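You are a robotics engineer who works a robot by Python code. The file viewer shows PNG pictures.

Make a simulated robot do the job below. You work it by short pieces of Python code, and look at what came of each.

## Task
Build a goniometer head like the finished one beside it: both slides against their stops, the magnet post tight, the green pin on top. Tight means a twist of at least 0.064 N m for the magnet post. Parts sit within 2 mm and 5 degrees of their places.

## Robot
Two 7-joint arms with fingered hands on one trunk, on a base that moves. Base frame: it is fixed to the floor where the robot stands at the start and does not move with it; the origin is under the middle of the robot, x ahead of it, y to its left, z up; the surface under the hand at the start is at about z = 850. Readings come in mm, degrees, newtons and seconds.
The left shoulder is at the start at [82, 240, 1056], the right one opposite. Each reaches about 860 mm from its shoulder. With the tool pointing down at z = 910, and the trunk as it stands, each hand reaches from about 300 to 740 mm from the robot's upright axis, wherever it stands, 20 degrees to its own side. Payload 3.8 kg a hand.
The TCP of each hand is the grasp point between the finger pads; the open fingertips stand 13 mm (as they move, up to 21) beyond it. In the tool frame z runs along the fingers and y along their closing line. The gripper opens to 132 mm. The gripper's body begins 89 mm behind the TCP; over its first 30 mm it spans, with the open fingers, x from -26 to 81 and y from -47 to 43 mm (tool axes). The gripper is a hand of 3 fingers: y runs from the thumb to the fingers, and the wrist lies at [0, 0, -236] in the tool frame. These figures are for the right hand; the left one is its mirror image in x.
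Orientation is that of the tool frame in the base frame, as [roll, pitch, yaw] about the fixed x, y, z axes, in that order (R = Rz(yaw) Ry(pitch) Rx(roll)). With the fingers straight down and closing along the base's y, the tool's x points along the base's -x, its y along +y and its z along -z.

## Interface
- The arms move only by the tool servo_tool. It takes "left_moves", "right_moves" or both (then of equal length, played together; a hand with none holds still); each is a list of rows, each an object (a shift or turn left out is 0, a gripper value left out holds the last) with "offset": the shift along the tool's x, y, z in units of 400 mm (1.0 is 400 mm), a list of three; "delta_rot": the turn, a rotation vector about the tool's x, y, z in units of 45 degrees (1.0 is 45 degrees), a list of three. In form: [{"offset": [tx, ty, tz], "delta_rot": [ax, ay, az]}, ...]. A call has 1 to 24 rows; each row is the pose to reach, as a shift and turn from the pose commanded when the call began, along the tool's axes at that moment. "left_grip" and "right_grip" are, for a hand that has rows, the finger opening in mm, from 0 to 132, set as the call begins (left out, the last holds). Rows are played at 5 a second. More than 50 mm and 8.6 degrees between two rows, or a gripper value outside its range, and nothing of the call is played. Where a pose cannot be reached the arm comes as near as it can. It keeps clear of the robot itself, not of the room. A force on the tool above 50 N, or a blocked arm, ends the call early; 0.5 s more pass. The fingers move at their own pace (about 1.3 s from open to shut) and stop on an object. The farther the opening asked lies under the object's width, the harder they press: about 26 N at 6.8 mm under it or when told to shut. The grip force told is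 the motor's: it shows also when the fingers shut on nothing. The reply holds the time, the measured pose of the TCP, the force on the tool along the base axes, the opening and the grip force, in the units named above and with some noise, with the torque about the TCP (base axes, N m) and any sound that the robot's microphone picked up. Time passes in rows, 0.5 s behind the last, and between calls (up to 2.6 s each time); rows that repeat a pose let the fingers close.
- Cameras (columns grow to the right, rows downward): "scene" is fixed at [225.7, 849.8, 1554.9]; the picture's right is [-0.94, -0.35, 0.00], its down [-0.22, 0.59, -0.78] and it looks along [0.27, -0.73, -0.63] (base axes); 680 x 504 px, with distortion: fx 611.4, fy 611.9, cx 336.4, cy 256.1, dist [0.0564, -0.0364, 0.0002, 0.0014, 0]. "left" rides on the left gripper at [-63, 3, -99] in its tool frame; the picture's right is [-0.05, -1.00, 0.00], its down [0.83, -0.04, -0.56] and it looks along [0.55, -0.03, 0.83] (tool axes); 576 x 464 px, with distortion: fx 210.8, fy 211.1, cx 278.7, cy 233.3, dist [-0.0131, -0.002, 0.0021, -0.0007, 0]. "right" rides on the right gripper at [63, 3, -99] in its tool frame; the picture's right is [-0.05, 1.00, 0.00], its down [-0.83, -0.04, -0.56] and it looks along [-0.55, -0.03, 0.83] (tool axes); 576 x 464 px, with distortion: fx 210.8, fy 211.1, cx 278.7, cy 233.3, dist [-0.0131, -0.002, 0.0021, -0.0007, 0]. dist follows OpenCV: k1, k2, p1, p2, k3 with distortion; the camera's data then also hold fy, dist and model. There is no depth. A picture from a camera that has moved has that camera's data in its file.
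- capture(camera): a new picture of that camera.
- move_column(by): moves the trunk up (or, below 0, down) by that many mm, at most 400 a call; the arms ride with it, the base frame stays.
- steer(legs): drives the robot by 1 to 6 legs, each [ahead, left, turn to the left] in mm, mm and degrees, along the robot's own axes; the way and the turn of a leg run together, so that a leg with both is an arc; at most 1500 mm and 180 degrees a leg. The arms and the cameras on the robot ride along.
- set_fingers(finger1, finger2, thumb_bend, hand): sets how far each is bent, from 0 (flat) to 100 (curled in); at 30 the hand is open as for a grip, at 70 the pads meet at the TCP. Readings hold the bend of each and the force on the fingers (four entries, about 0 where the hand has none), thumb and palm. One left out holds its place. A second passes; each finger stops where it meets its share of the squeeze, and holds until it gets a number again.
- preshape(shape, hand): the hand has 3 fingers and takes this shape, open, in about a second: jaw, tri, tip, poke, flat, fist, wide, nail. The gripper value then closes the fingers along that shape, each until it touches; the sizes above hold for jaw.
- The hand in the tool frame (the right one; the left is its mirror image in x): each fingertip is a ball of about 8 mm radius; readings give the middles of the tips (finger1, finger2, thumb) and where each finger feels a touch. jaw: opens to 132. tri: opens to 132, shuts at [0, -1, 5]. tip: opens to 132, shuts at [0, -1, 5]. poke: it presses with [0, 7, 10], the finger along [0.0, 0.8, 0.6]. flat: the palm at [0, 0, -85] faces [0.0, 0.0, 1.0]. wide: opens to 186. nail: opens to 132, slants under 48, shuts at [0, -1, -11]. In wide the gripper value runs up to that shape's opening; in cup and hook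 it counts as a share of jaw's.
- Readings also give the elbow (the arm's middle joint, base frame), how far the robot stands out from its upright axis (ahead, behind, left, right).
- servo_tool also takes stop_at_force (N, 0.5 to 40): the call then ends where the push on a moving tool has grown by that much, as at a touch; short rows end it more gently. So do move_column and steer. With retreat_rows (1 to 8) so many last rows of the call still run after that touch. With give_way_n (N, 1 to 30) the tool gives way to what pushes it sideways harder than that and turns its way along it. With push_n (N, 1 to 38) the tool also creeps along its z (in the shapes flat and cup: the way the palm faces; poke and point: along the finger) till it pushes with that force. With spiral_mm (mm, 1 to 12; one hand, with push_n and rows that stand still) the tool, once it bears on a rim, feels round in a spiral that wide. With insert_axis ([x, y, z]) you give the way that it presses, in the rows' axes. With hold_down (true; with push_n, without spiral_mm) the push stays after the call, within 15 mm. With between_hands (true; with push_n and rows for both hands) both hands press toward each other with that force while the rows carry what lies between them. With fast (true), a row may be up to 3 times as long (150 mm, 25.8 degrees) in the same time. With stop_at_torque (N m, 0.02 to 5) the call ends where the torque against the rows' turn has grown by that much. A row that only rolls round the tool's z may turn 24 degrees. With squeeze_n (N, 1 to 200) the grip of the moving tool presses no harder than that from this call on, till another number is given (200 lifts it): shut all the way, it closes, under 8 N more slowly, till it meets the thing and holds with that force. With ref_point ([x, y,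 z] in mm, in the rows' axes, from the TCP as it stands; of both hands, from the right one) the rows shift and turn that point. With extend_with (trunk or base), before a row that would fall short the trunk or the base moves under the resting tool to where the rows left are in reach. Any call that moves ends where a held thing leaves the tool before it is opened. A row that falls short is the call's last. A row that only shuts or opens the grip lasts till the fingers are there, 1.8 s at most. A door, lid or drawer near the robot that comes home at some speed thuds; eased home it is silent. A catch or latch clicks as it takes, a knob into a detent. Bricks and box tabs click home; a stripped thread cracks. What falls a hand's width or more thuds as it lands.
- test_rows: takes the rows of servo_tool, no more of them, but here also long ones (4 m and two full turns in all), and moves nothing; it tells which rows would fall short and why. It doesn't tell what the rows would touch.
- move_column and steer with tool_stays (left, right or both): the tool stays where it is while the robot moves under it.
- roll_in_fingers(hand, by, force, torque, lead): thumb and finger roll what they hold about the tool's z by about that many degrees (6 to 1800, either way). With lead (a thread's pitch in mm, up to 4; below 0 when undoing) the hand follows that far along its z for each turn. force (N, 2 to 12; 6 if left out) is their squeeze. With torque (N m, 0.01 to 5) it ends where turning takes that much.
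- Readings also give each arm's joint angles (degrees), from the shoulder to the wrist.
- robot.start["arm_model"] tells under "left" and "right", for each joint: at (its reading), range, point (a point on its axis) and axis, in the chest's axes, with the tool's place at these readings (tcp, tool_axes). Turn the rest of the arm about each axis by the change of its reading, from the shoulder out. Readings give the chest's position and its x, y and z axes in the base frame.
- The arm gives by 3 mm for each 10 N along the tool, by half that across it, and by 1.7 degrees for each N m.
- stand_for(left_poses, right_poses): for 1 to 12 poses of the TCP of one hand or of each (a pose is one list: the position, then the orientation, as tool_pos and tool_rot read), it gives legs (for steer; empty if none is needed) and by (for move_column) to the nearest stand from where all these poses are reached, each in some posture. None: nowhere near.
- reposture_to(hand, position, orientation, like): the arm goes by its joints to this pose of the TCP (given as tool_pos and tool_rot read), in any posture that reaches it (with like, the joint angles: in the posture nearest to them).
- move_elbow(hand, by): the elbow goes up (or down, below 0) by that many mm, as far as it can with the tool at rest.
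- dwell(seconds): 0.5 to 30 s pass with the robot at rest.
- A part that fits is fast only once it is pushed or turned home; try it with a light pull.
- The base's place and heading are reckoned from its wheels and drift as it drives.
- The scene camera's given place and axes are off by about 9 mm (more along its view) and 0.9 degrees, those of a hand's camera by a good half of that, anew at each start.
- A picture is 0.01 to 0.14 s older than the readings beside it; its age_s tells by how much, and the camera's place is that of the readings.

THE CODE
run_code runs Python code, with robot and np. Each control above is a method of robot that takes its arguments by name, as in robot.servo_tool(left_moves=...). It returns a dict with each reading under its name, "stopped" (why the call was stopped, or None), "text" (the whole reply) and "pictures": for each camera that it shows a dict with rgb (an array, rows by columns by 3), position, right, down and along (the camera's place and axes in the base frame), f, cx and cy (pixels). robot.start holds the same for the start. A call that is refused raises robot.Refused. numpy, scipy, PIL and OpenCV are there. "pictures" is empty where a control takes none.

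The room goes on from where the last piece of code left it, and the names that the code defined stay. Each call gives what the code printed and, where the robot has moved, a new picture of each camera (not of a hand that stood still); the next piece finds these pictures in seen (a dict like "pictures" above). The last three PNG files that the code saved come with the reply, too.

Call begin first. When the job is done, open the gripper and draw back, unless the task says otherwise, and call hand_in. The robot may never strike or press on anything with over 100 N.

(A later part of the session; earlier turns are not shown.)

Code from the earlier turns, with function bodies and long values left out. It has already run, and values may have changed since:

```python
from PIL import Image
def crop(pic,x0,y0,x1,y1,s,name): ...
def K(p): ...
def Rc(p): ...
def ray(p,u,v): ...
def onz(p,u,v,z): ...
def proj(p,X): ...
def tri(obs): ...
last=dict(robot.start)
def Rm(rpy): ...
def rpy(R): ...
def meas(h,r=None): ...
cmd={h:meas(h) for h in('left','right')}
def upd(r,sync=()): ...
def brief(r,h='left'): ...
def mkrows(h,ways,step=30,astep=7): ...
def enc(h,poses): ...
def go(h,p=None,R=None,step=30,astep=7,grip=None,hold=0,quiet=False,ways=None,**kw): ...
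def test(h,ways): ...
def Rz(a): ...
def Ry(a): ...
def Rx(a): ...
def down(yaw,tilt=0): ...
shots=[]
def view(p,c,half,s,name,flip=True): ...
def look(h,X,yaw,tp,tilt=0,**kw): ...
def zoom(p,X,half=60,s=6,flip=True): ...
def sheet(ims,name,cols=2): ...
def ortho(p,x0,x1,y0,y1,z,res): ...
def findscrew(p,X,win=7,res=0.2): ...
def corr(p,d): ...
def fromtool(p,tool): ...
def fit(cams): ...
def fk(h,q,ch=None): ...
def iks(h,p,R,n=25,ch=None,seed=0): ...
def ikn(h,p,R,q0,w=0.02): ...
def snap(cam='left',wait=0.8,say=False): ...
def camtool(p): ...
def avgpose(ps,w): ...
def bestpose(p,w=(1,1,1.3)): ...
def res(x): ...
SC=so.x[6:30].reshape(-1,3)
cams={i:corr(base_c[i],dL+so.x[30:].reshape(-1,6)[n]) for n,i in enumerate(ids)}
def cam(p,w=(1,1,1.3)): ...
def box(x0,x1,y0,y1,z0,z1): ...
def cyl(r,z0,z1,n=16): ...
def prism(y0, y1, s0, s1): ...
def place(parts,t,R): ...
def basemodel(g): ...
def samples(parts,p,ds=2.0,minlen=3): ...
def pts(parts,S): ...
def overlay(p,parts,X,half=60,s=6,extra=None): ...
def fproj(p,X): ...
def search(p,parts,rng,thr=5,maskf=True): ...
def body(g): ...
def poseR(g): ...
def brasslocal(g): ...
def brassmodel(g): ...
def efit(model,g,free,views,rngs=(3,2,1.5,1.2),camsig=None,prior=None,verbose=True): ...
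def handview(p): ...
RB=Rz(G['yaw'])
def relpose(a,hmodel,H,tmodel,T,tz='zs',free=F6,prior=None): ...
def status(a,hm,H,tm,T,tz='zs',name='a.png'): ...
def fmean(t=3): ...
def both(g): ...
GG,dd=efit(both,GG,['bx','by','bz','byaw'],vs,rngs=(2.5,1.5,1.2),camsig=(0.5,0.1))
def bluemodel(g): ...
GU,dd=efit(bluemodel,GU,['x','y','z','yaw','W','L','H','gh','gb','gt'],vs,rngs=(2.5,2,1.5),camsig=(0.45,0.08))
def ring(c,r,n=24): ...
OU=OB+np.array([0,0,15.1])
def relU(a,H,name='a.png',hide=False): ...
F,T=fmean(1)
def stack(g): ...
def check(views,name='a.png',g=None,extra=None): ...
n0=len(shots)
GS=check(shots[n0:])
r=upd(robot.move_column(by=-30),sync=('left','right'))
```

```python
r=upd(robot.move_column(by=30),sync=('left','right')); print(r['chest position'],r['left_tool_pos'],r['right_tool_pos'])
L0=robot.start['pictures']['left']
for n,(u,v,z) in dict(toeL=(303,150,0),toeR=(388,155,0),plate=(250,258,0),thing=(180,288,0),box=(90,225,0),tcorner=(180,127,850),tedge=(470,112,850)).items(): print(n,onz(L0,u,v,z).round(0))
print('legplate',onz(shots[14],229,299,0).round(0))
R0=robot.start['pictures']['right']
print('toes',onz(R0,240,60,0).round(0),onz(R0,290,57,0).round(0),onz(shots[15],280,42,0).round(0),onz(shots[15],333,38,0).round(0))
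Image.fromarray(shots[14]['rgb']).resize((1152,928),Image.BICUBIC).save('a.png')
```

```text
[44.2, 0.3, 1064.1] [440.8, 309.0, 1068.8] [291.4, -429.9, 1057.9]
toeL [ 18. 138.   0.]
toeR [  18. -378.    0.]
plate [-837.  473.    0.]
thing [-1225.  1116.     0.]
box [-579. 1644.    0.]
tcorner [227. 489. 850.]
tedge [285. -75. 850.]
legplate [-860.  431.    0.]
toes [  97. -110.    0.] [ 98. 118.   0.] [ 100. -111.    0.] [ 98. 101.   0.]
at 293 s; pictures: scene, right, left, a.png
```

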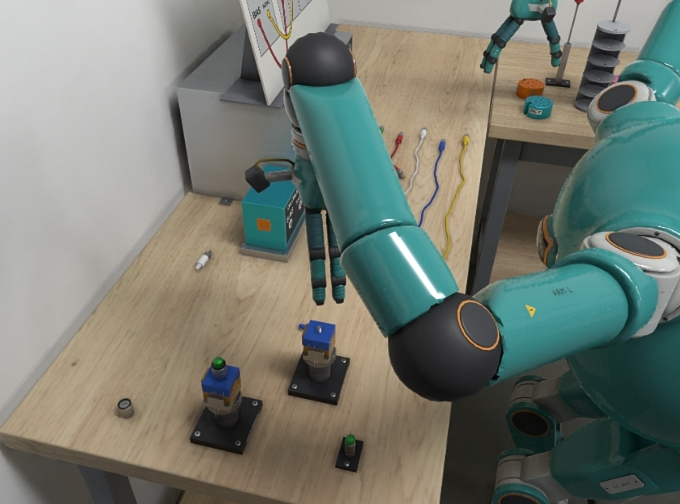

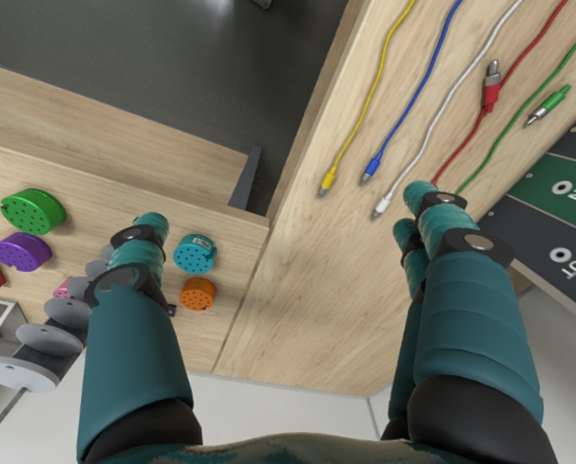

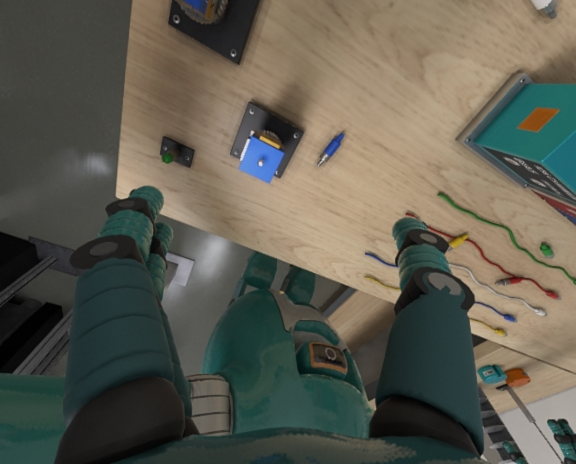

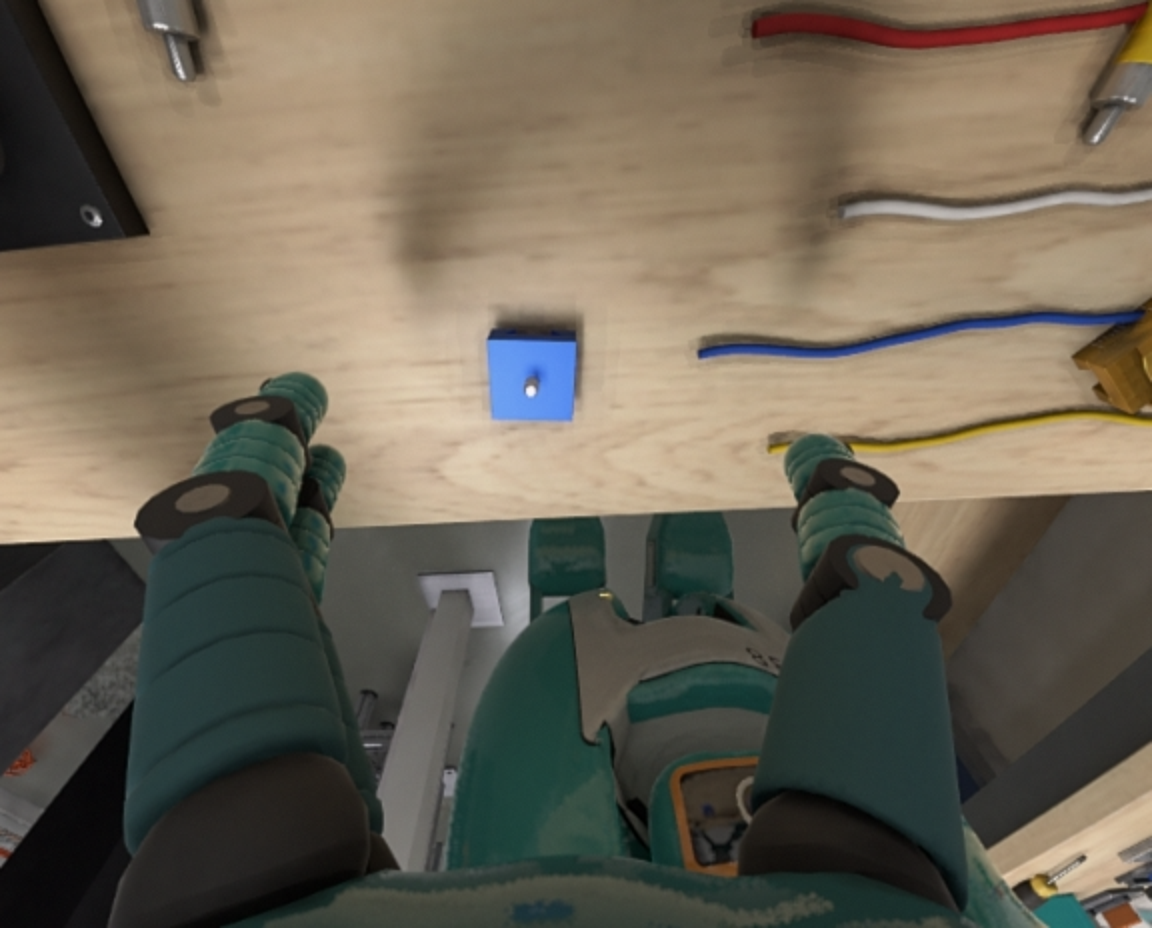

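```python
r=upd(robot.steer(legs=[[0,140,0]])); brief(r); upd(robot.dwell(seconds=1),sync=('left','right'))
print(last['robot x, y, heading'],last['chest position'],last['left_tool_pos'])
for yaw in(7,-60,97):
    print(yaw);test('left',[([600,460,1040],down(yaw)),([656,480,1030],down(yaw)),([656,480,950],down(yaw)),([656,480,865],down(yaw))])
test('left',[([433,329,1040],down(7)),([433,329,965],down(7))])
```

```text
t 294.4 stop None pos [440.0, 453.0, 1069.2] rot [-179.9, -0.1, -149.8] F [0.2, 0.7, 0.6] T [-0.06, -0.02, 0.01] open 132.0 gf 0.0 q [119.8, 89.2, -54.7, 104.1, -65.8, 115.2, -9.3]
[1.4, 141.2, -0.1] [44.1, 139.7, 1063.4] [440.7, 450.3, 1070.2]
7
every row is in reach
left fingertips at the last pose, as now bent (base frame): [[658.0, 555.0, 859.0], [634.0, 552.0, 859.0], [664.0, 405.0, 860.0]]
-60
every row is in reach
left fingertips at the last pose, as now bent (base frame): [[725.0, 506.0, 859.0], [713.0, 527.0, 859.0], [590.0, 442.0, 860.0]]
97
every row is in reach
left fingertips at the last pose, as now bent (base frame): [[580.0, 483.0, 859.0], [583.0, 459.0, 859.0], [729.0, 489.0, 860.0]]
every row is in reach
left fingertips at the last pose, as now bent (base frame): [[435.0, 404.0, 960.0], [411.0, 401.0, 960.0], [441.0, 255.0, 961.0]]
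at 295 s; pictures: scene, right, left
```

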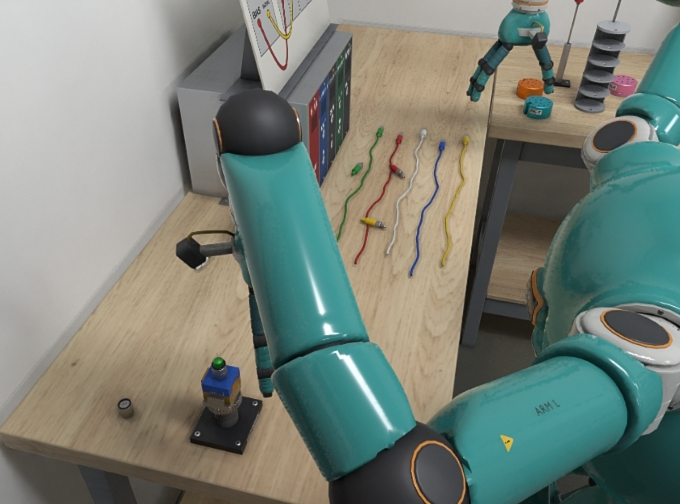

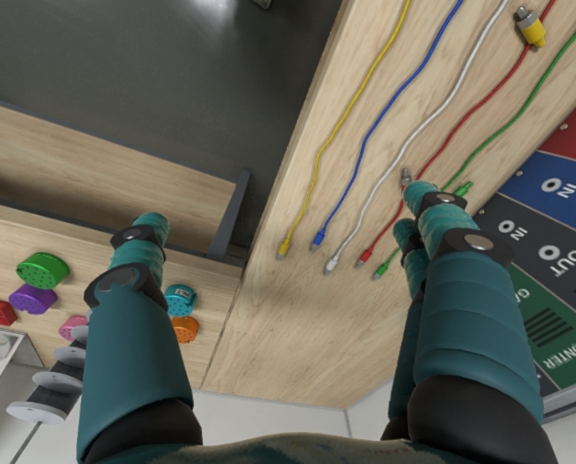

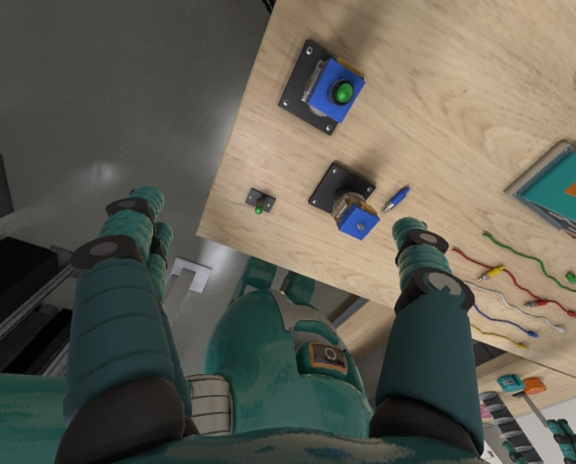

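```python
def reset(p,R):
    r=upd(robot.reposture_to(hand='left',position=list(map(float,p)),orientation=rpy(R).tolist(),like=last['left_joint angles'])); cmd['left']=(np.array(p,float),R); brief(r)
reset([450,440,1060],down(30))
go('left',ways=[([560,450,1050],down(7)),([650,480,1035],None)],quiet=True)
go('left',[660,480,950],down(7)); a=snap(); print(last['left_elbow'])
Pp=np.array([656,480,864.])
zoom(cam(a),Pp,50,8).save('a.png')
```

```text
t 296.1 stop None pos [449.8, 440.5, 1060.1] rot [-180.0, -0.1, -149.7] F [-0.2, -0.3, 0.7] T [-0.03, 0.0, -0.01] open 132.0 gf 0.0 q [119.1, 87.0, -55.3, 103.7, -67.1, 114.0, -8.4]
t 299.4 stop None pos [659.6, 481.4, 950.3] rot [179.9, 0.0, -172.9] F [-0.5, -0.3, -0.7] T [-0.01, 0.01, -0.01] open 132.0 gf 0.1 q [119.6, 60.3, -75.8, 47.8, -84.4, 99.8, -68.1]
   > left joints allow a turn about the tool's z of: [100.0, -240.0]
shot 66 [659.5 481.4 950.2] err [-0.5  1.4  0.2] mount [-63.67   1.84 -99.09] [-25.91  27.42 -90.02]
[369.3, 527.5, 1133.5]
at 300 s; pictures: scene, left, a.png
```

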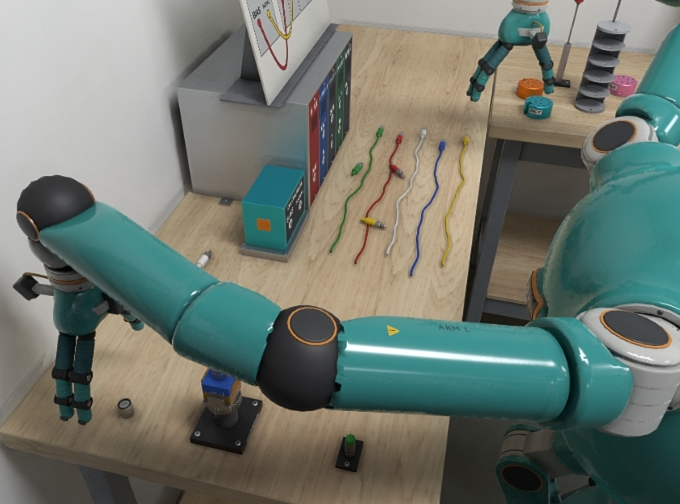

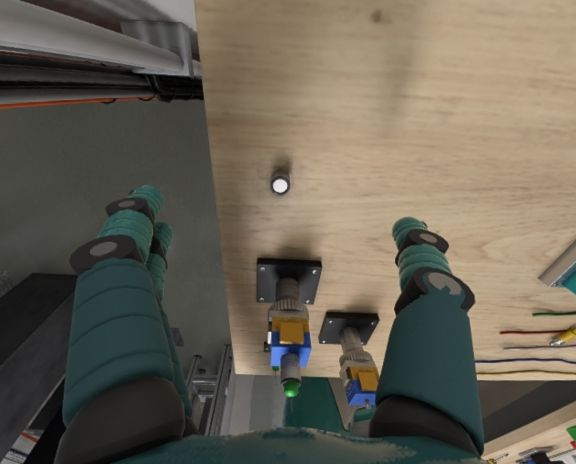

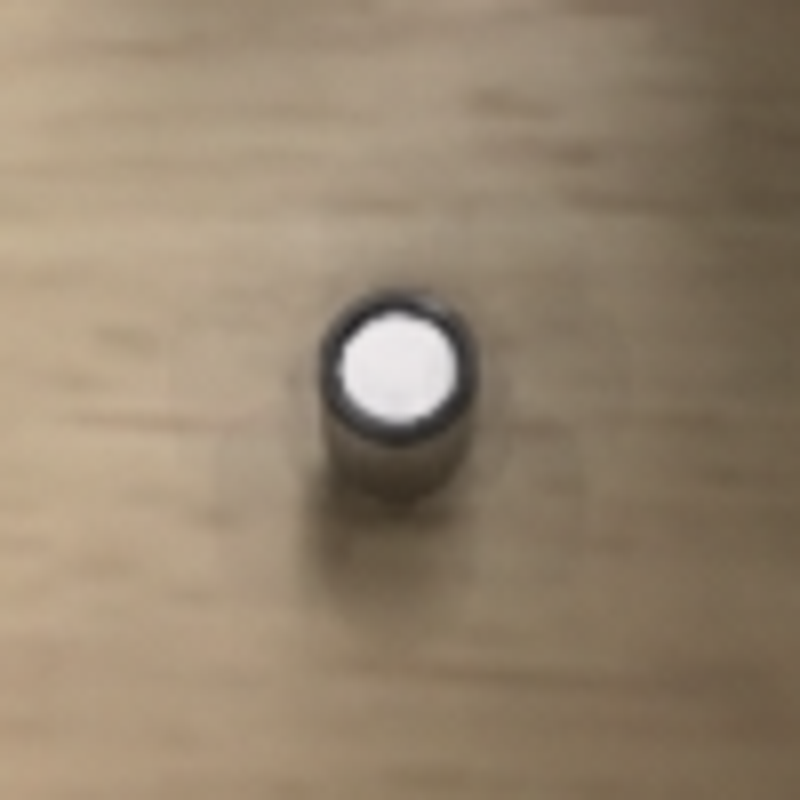

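```python
n0=len(shots)
go('left',[656,480,925],quiet=True,grip=100)
for yaw,tp,tilt in((7,[-12,0,25],0),(-40,[-12,0,30],0),(-83,[-12,0,25],0),(-83,[-12,0,30],22),(-20,[0,0,45],0),(60,[-12,0,30],0)):
    r=look('left',Pp,yaw,tp,tilt,quiet=True); snap()
print(last['left_joint angles'],last['left_elbow'])
sheet([zoom(cam(p),Pp,30,8) for p in shots[n0:]],'a.png',3)
```

```text
shot 67 [643.5 478.3 889.6] err [-0.59 -0.24  0.6 ] mount [-63.92   3.11 -98.58] [-25.84  27.37 -89.99]
shot 68 [646.1 488.  895.4] err [-0.71  0.29  1.4 ] mount [-63.92   3.37 -98.69] [-25.93  27.35 -90.18]
shot 69 [654.6 491.5 888.4] err [ 0.06 -0.41 -0.6 ] mount [-64.17   2.4  -98.7 ] [-25.81  27.15 -90.02]
shot 70 [655.6 479.7 896.1] err [-0.41 -0.19 -0.21] mount [ -63.32    3.2  -100.71] [-25.86  27.2  -90.04]
shot 71 [657.  478.5 910.3] err [ 1.  -1.5  1.3] mount [-61.15   3.66 -98.02] [-25.78  27.16 -90.01]
shot 72 [651.5 470.5 894.2] err [1.5  0.89 0.2 ] mount [-59.92   3.31 -98.3 ] [-25.88  27.4  -90.04]
[113.5, 63.2, -75.9, 58.0, -83.6, 93.5, -9.4] [362.4, 548.2, 1106.6]
at 317 s; pictures: scene, left, a.png
```

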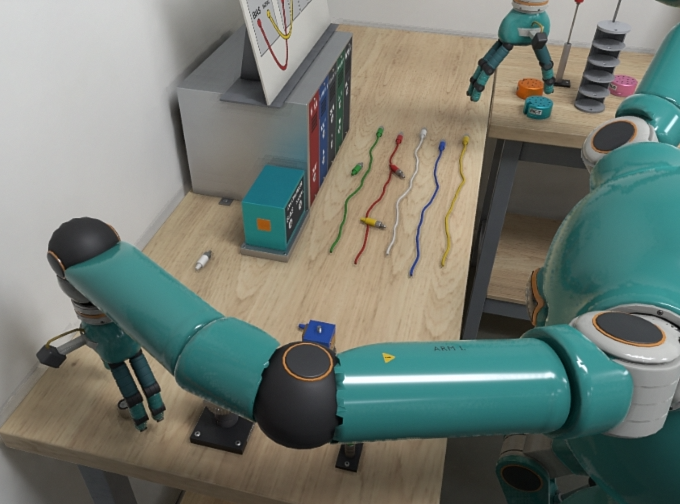

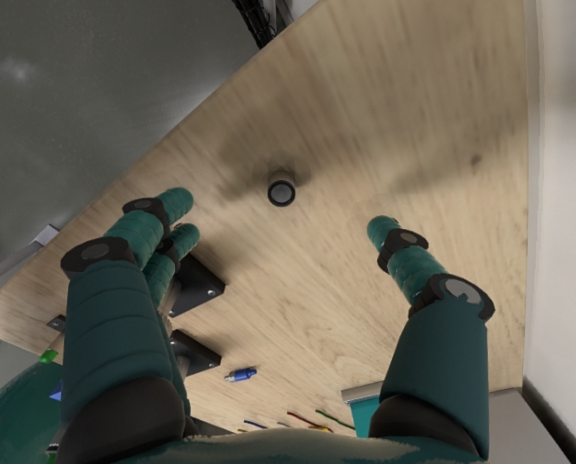

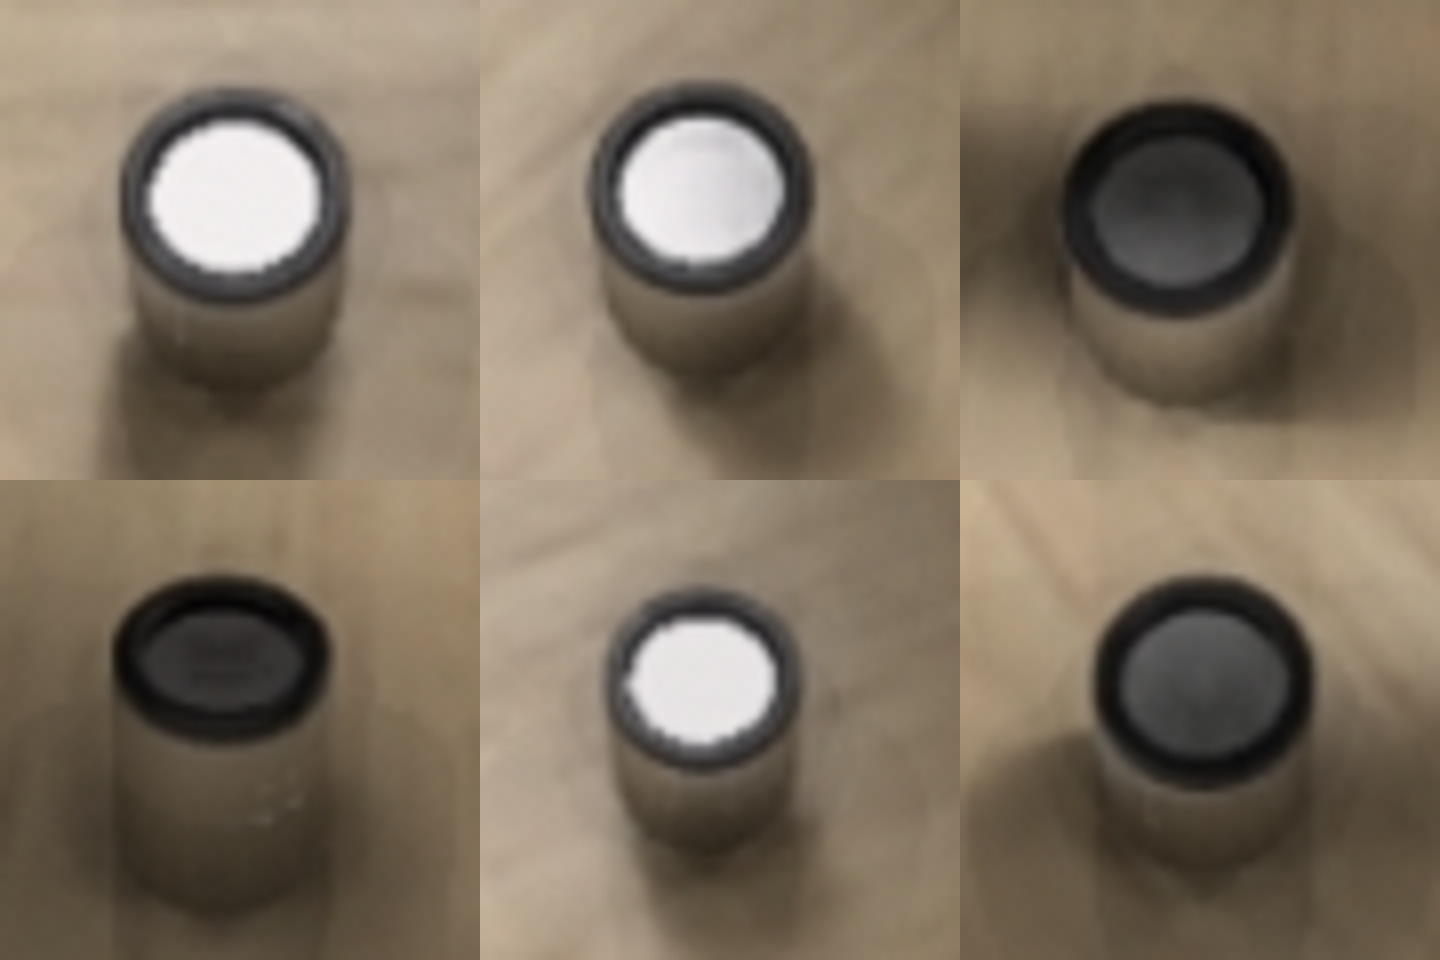

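```python
def cylpart(r,z0,z1,n=14,top=True,bot=True):
    rr=r/np.sqrt(np.cos(np.pi/n)**2+(np.sin(np.pi/n)/3)**2)
    E=[(n+i,n+(i+1)%n) for i in range(n)]*top+[(i,(i+1)%n) for i in range(n)]*bot
    return (cyl(rr,z0,z1,n),E)
def postmodel(g):
    parts=place([cylpart(g['r'],0,g['h'])],np.array([g['x'],g['y'],g['z']]),poseR(g))
    if 'eye' in g:
        R=poseR(g);o=np.array([g['x'],g['y'],g['z']]); e=R.T@(np.array(g['eye'])-o); a0=np.arctan2(e[1],e[0]); da=np.arccos(g['r']/np.hypot(e[0],e[1]))
        V=np.array([[ (g['r']+.0)*np.cos(a),(g['r']+.0)*np.sin(a),z] for a in(a0+da,a0-da) for z in(0,g['h'])]+[[0.1*np.cos(a0),0.1*np.sin(a0),1]])
        parts=[(parts[0][0],parts[0][1]),(V@R.T+o,[(0,1),(2,3)])]
    return parts
GP=dict(x=656,y=480.3,z=850,r=8.7,h=22,yaw=0)
vs=[cam(p) for p in shots[66:73]]
GP,_=efit(postmodel,GP,['x','y','h','r'],vs,rngs=(4,3))
GP,dd=efit(postmodel,GP,['x','y','z','h','r'],vs,rngs=(2.5,2,1.5),camsig=(0.45,0.08))
sheet([overlay(corr(v,d),postmodel(GP),Pp,28,7) for v,d in zip(vs,dd)],'a.png',4); print(dd)
mc=SC[4:].mean(0); print(mc)
ex=np.vstack([ring([mc[0],mc[1],z],r,16) for z,r in((949,8.7),(971,8.7),(981,3))])
sheet([overlay(cams[4],None,[mc[0],mc[1],960],40,8,extra=ex),overlay(cam(shots[66]),None,[mc[0],mc[1],960],40,8,extra=ex)],'b.png')
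```

```text
x=654.99(0.06) y=479.80(0.05) h=20.20(0.13) r=8.95(0.04) n 287 med px 0.47
x=654.82(0.25) y=479.84(0.21) z=849.55(0.61) h=20.63(0.28) r=9.03(0.05) n 274 med px 0.14
[[ 0.39 -0.21 -0.04  0.03  0.04  0.01]
 [ 0.09  0.09  0.1  -0.01  0.   -0.  ]
 [-0.11 -0.51 -0.07  0.04 -0.    0.  ]
 [-0.01  0.42 -0.13 -0.03  0.    0.  ]
 [ 0.02 -0.17  0.02  0.02  0.   -0.  ]
 [-0.24  0.27  0.18 -0.03 -0.02 -0.  ]
 [-0.32  0.1  -0.1  -0.   -0.02 -0.  ]]
[519.58 444.79 862.18]
at 317 s; pictures: a.png, b.png
```

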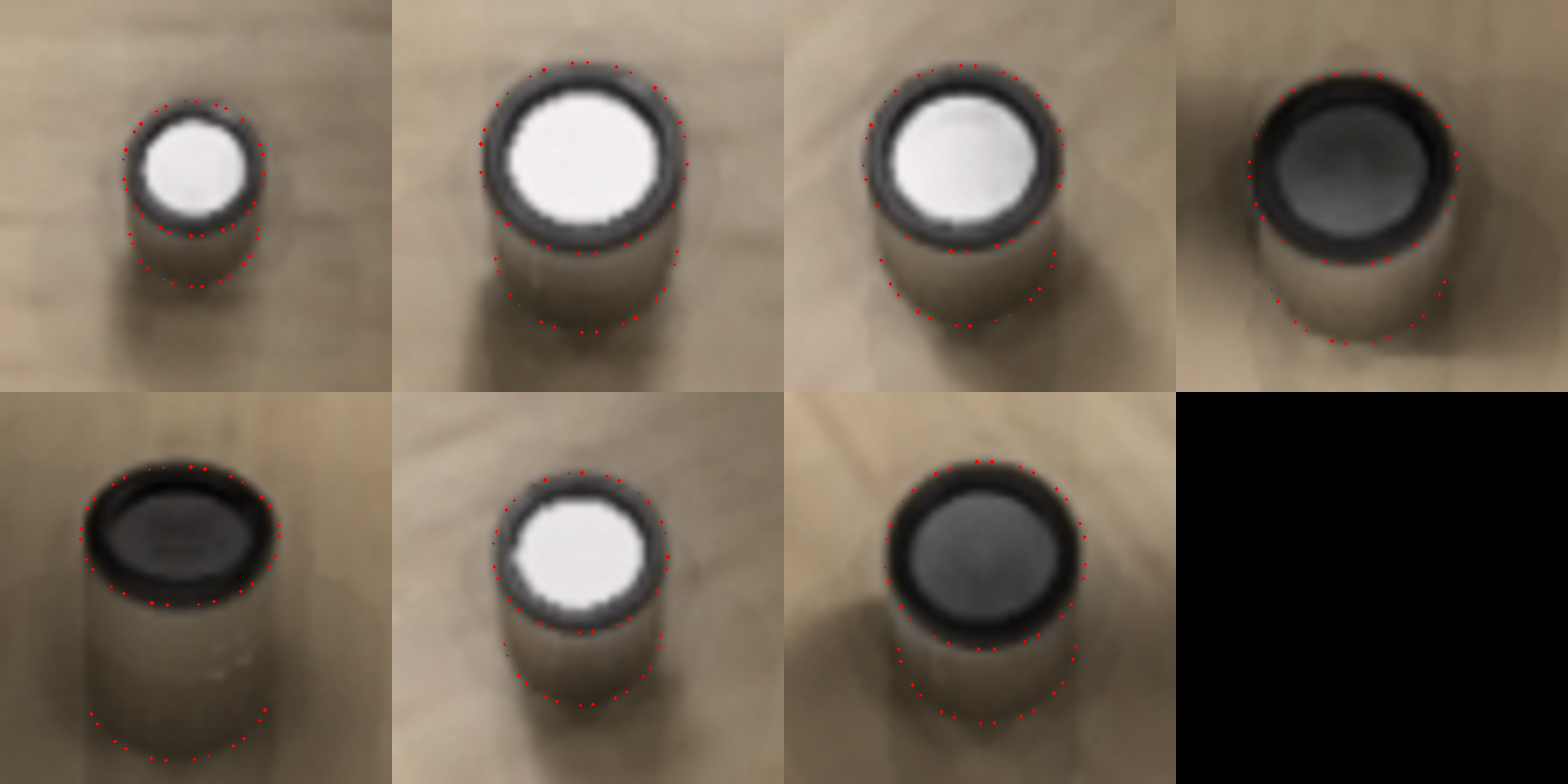

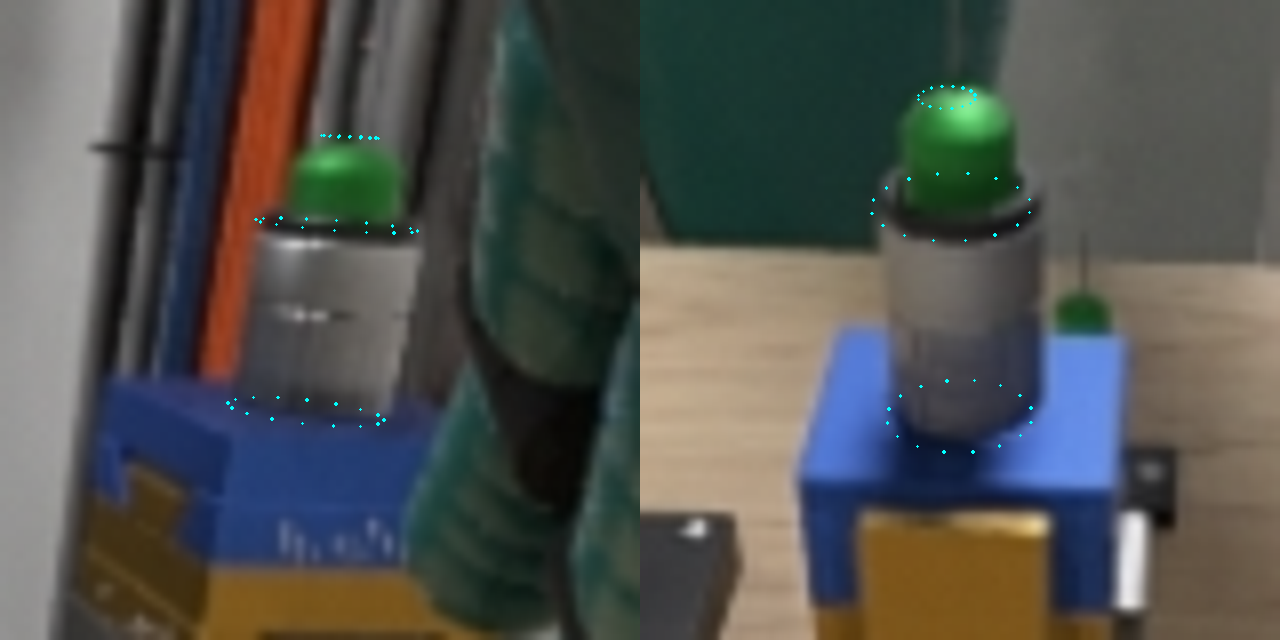

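```python
go('left',[654.8,479.8,915],down(7),quiet=True)
ims=[]
for sh in('tri','tip'):
    r=upd(robot.preshape(shape=sh,hand='left')); print(sh,r['left_fingertips'],r['left_opening'])
    for gr in(40,28,16):
        r=go('left',grip=gr,hold=4,quiet=True); print(gr,r['left_fingertips'],r['left_opening'])
        if gr!=40: ims.append(zoom(cam(snap(wait=0)),cmd['left'][0]-[0,0,10],100,3))
sheet(ims,'a.png',2)
```

```text
tri [[-12.6, 73.6, 6.0], [11.7, 73.9, 5.5], [0.6, -73.7, 3.4]] 130.4
40 [[-11.6, 27.4, 4.1], [11.8, 27.0, 4.7], [-0.3, -29.0, 3.4]] 40.2
28 [[-11.7, 20.6, 4.9], [12.2, 22.1, 5.2], [0.1, -23.3, 3.8]] 28.5
shot 73 [654.7 479.7 914.8] err [-0.1 -0.1 -0.2] mount [-62.29   2.07 -99.52] [-25.97  27.37 -89.89]
16 [[-11.6, 15.8, 5.2], [12.0, 15.9, 5.6], [0.1, -17.1, 3.5]] 16.6
shot 74 [654.7 479.7 914.8] err [-0.1 -0.1 -0.2] mount [-62.29   2.07 -99.52] [-25.97  27.37 -89.89]
tip [[-11.6, 72.2, 6.2], [11.7, 72.3, 6.2], [0.1, -73.3, 5.0]] 131.5
40 [[-12.2, 27.4, 5.6], [12.5, 27.4, 4.3], [0.1, -28.8, 4.0]] 40.5
28 [[-12.1, 21.4, 5.0], [12.3, 21.9, 5.1], [0.1, -23.3, 3.4]] 27.9
shot 75 [654.6 479.7 914.7] err [-0.2 -0.1 -0.3] mount [-62.39   2.06 -99.62] [-25.97  27.37 -89.89]
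16 [[-12.7, 16.1, 5.3], [12.4, 15.4, 5.2], [0.5, -17.4, 3.9]] 16.2
shot 76 [654.6 479.7 914.7] err [-0.2 -0.1 -0.3] mount [-62.39   2.06 -99.62] [-25.97  27.37 -89.89]
at 332 s; pictures: scene, left, a.png
```

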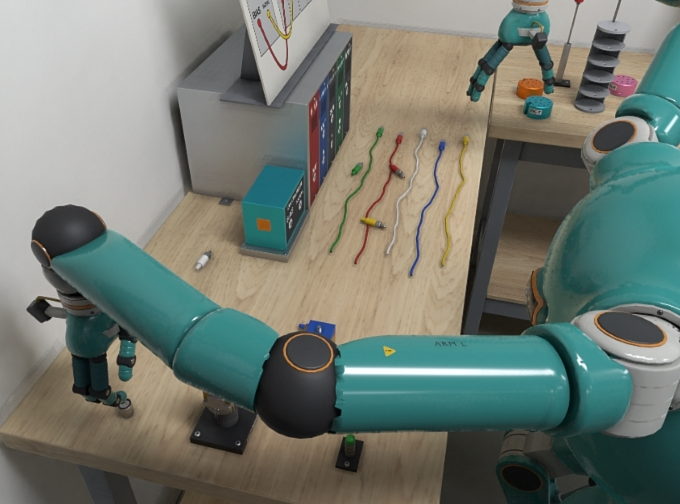

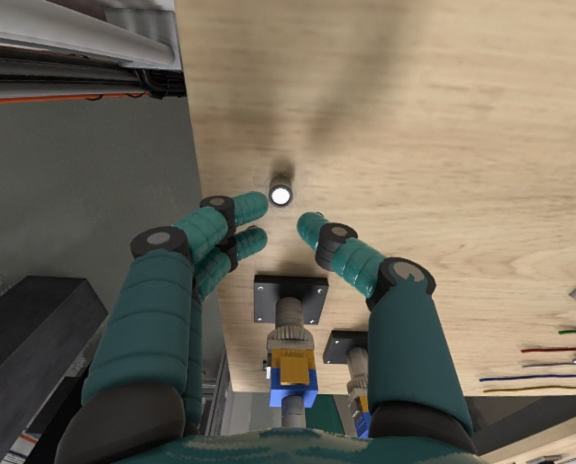

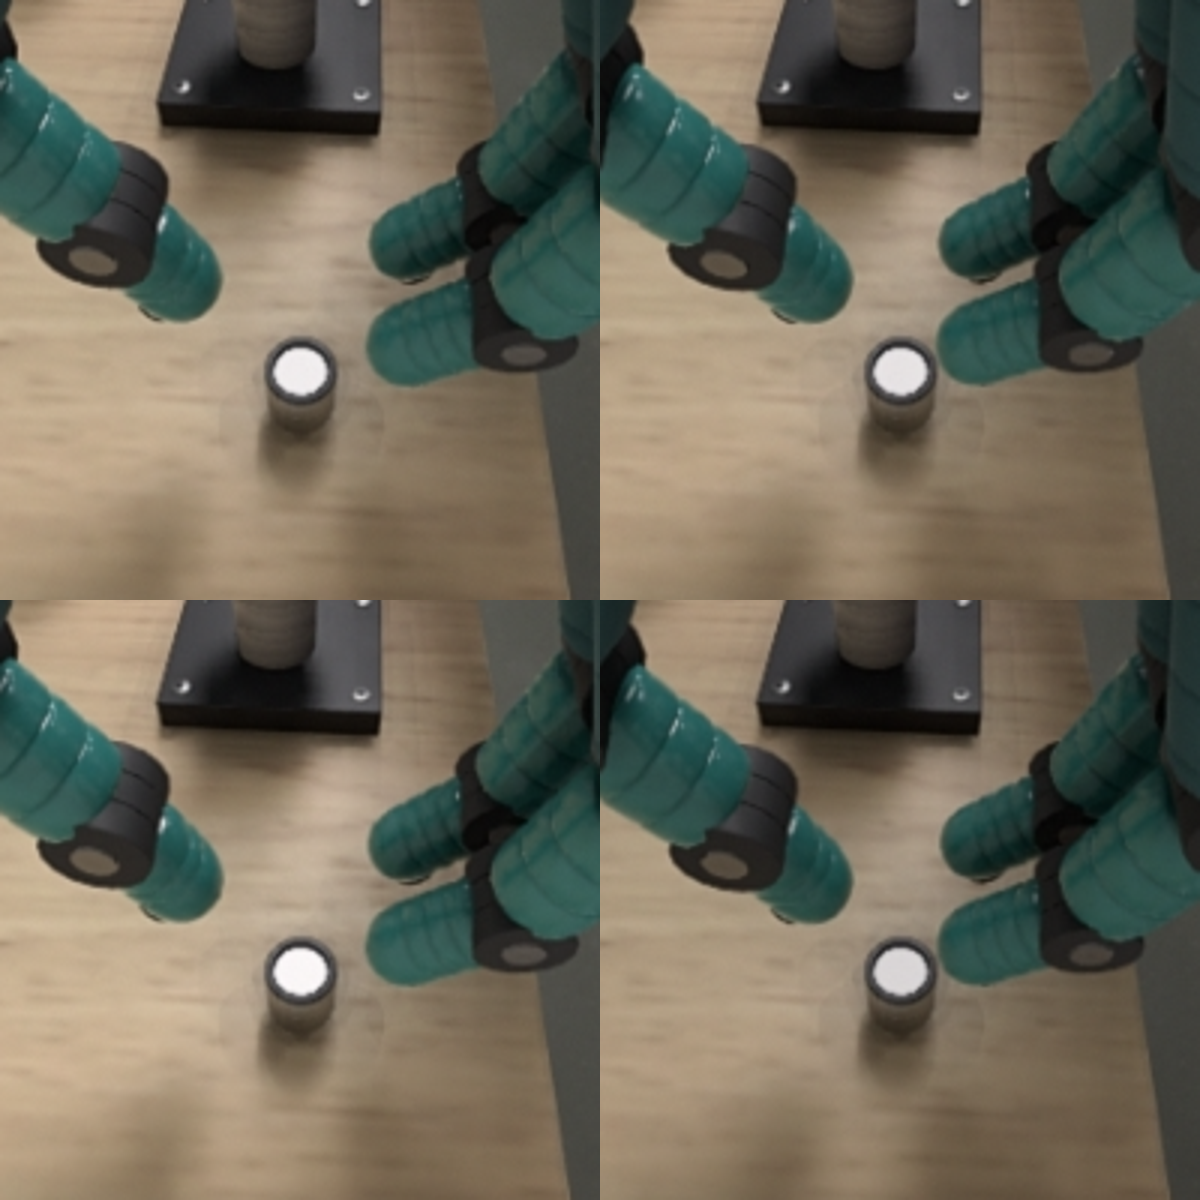

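```python
Rg=down(7); pg=np.array([GP['x'],GP['y'],866.0])-Rg@np.array([0,2.0,0])
go('left',[pg[0],pg[1],895],Rg,grip=32,hold=3,quiet=True)
go('left',pg,step=5,stop_at_force=4,quiet=True); a=snap()
r=go('left',grip=0,hold=8,squeeze_n=4); print(r['left_fingertips'],r['left_finger forces']); b=snap()
sheet([overlay(cam(x),postmodel(GP),Pp,55,7) for x in(a,b)],'a.png')
```

```text
shot 77 [655.  477.3 865.2] err [-0.06 -0.55 -0.8 ] mount [-63.11   3.81 -99.79] [-25.75  27.35 -89.91]
t 338.7 stop None pos [655.0, 477.3, 865.1] rot [179.9, 0.0, -173.0] F [-0.1, -0.2, 0.6] T [0.0, -0.02, 0.01] open 9.3 gf 4.3 q [111.5, 62.3, -78.0, 56.0, -83.1, 89.9, -64.3]
   > left joints allow a turn about the tool's z of: [100.0, -230.0]
[[-12.2, 12.3, 5.5], [12.1, 13.0, 4.8], [0.3, -14.0, 4.1]] [2.1, 1.3, 0.0, 0.1, 3.4, 0.0]
shot 78 [655.  477.3 865. ] err [-0.06 -0.55 -1.  ] mount [-63.11   3.81 -99.89] [-25.75  27.36 -89.91]
at 340 s; pictures: scene, left, a.png
```

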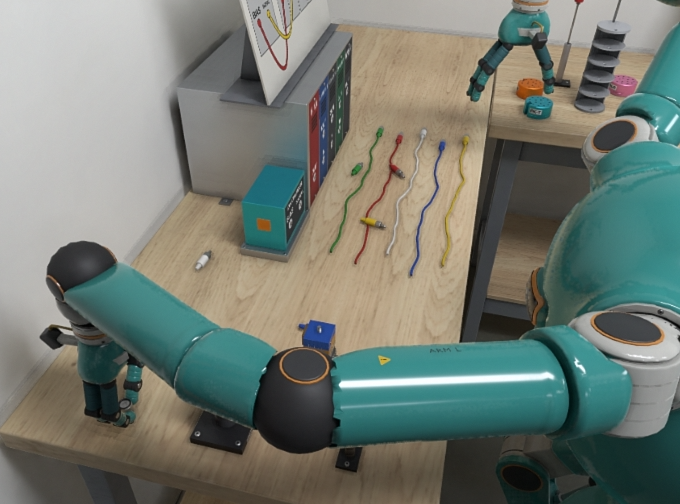

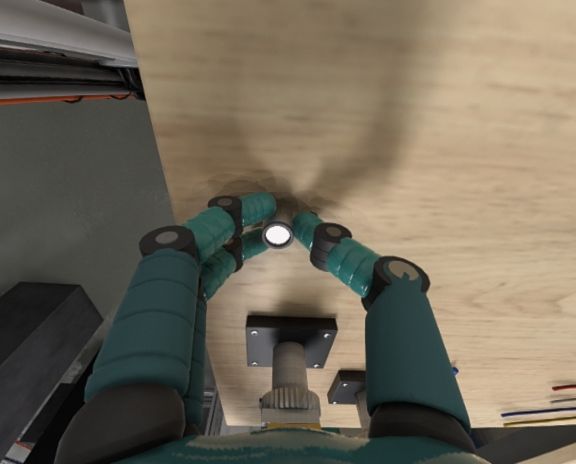

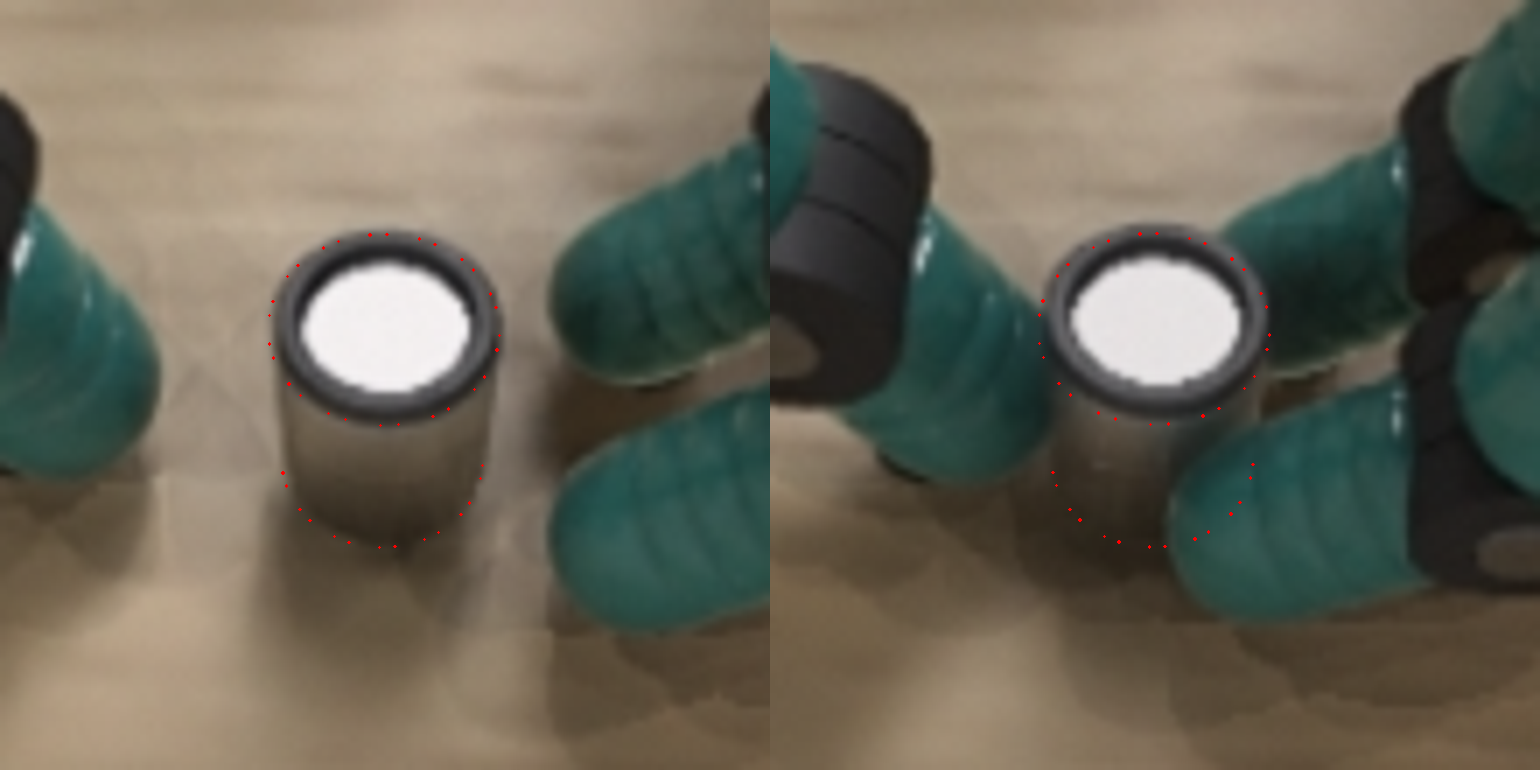

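```python
r=go('left',grip=0,hold=4,squeeze_n=12); print(r['left_fingertips'],r['left_finger forces'])
go('left',pg+[0,0,40],step=8); a=snap()
HP=dict(GP); HP.update(x=0,y=2,z=-16,yaw=0,pitch=0,roll=0,eye=handview(a)['position'])
for s_ in (shots[77],shots[78],a):
    H2,_=efit(postmodel,HP,['x','y','z','pitch','roll'],[handview(s_)],rngs=(2.5,1.5,1.2),prior={'z':(-16,.7)})
HP=H2
sheet([overlay(handview(a),postmodel(HP),[0,2,-5],45,8),overlay(handview(a),None,[0,2,-5],45,8)],'a.png')
```

```text
t 340.6 stop None pos [655.0, 477.3, 865.0] rot [179.9, 0.0, -173.0] F [-0.4, 0.5, -0.4] T [0.02, 0.02, 0.0] open 8.6 gf 12.3 q [111.5, 62.3, -78.0, 56.0, -83.1, 89.9, -64.3]
   > left joints allow a turn about the tool's z of: [100.0, -230.0]
[[-12.5, 10.9, 5.2], [12.1, 11.8, 5.3], [-0.1, -11.6, 4.7]] [6.0, 5.5, 0.0, 0.1, 10.9, 0.1]
t 342.1 stop None pos [655.1, 476.8, 905.4] rot [180.0, 0.0, -173.0] F [-0.5, -0.2, 0.3] T [0.01, -0.03, -0.03] open 8.6 gf 11.9 q [115.2, 62.5, -77.3, 54.3, -82.9, 94.3, -65.1]
   > left joints allow a turn about the tool's z of: [100.0, -240.0]
shot 79 [655.2 476.8 905.4] err [ 0.14 -1.05 -0.6 ] mount [-63.23   3.09 -99.09] [-25.79  27.41 -89.97]
x=-0.15(0.35) y=2.48(0.23) z=-15.47(0.50) pitch=0.86(0.68) roll=0.03(0.72) n 39 med px 0.16
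x=-1.97(0.77) y=1.41(0.44) z=-16.05(0.61) pitch=2.93(1.36) roll=-2.58(1.26) n 24 med px 0.08
x=-0.69(0.44) y=2.55(0.35) z=-16.07(0.57) pitch=-2.20(0.88) roll=0.20(1.08) n 27 med px 0.13
at 343 s; pictures: scene, left, a.png
```

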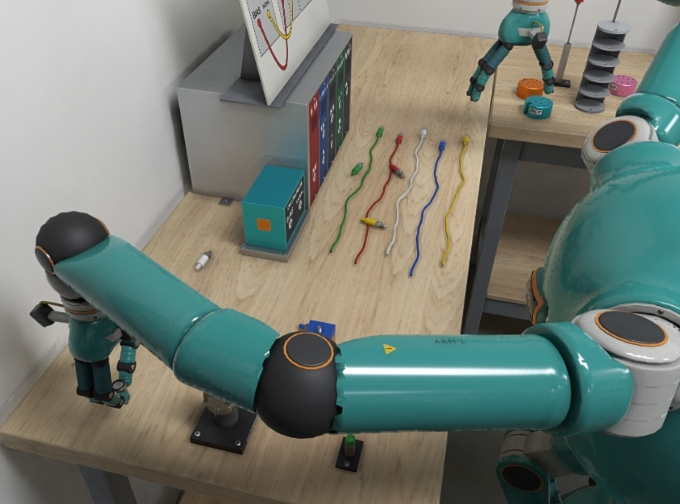

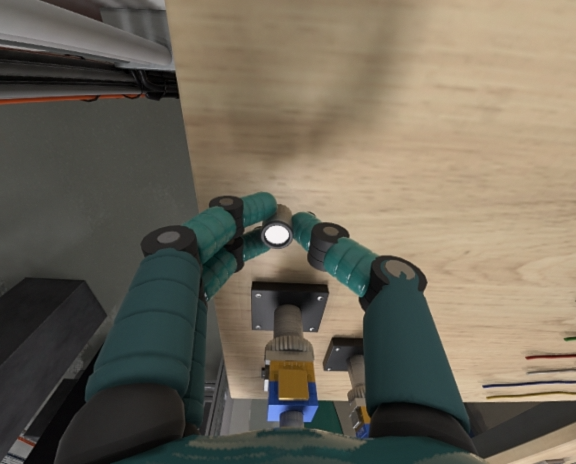

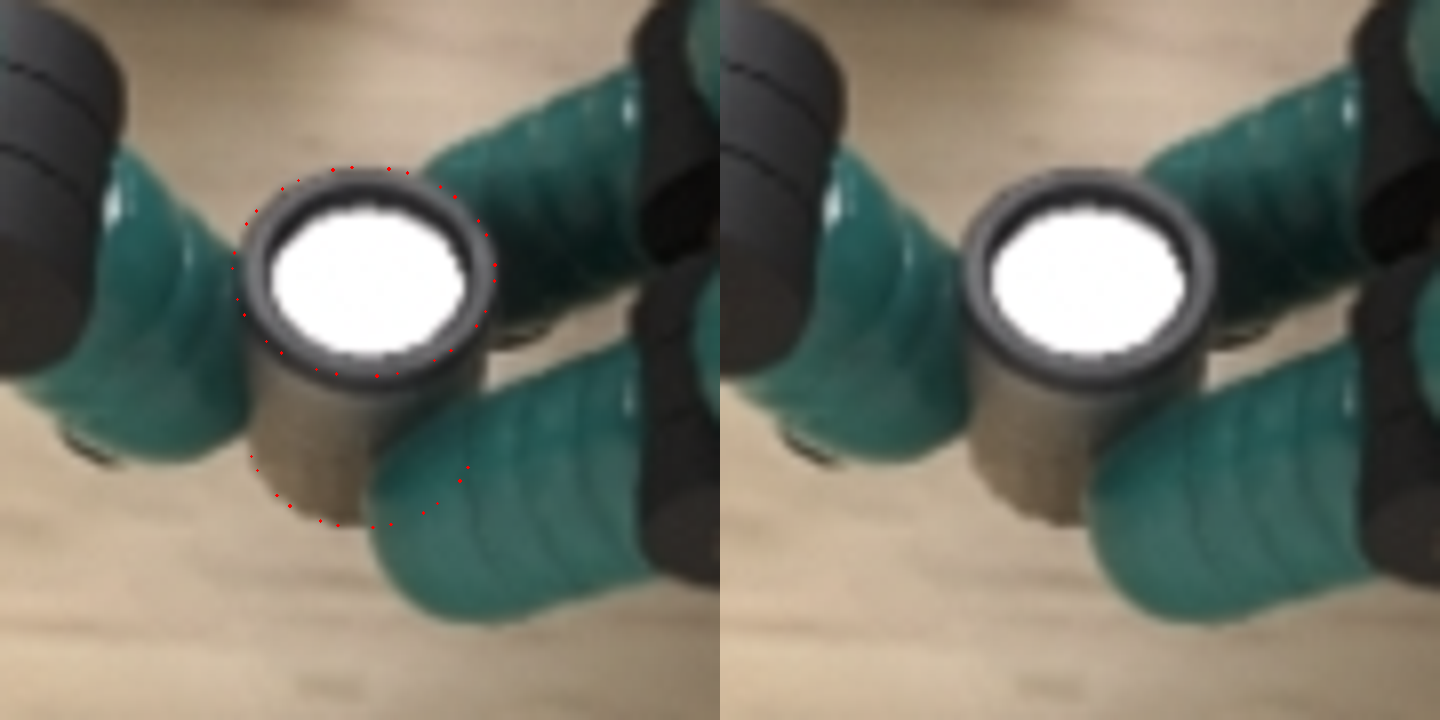

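```python
go('left',ways=[([640,440,970],None),([600,340,1010],None),([470,329,1015],None),([420,327,1005],None)],step=25,quiet=True)
n0=len(shots); a=snap()
go('left',[415,327,990],step=8,quiet=True); b=snap()
def locate(views,g=None,free=('x','y','zs','yaw'),occ=None,rngs=(3,2,1.5,1.2)):
    g=g or GS
    g2,dd=efit(lambda g:stack(g)+(occ or []),g,list(free),[cam(p) for p in views],rngs=rngs,prior={'zs':(918.9,.5),'yaw':(6.75,.3)})
    return g2
GS1=locate([a,b],rngs=(5,4,3,2,1.5))
sheet([overlay(cam(x),stack(GS1),OU,65,6) for x in(a,b)],'a.png')
sheet([overlay(handview(x),None,[0,2,-5],28,10,extra=np.r_[ring([-0.6,2.3,5.1],9),ring([-0.6,2.3,-15.5],9)]) for x in(shots[77],shots[79],b)],'b.png',3)
print(last['left_joint angles'])
```

```text
shot 80 [ 418.6  327.2 1004.7] err [-1.4  0.2 -0.3] mount [-63.03   3.12 -99.89] [-25.76  27.41 -89.92]
shot 81 [414.5 328.3 990.5] err [-0.5  1.3  0.5] mount [-62.66   2.56 -99.6 ] [-25.84  27.49 -89.94]
x=432.90(0.07) y=329.88(0.06) zs=918.16(0.26) yaw=6.63(0.14) n 391 med px 0.31
[123.5, 78.3, -66.7, 120.0, -66.3, 98.6, -10.3]
at 349 s; pictures: scene, left, a.png, b.png
```

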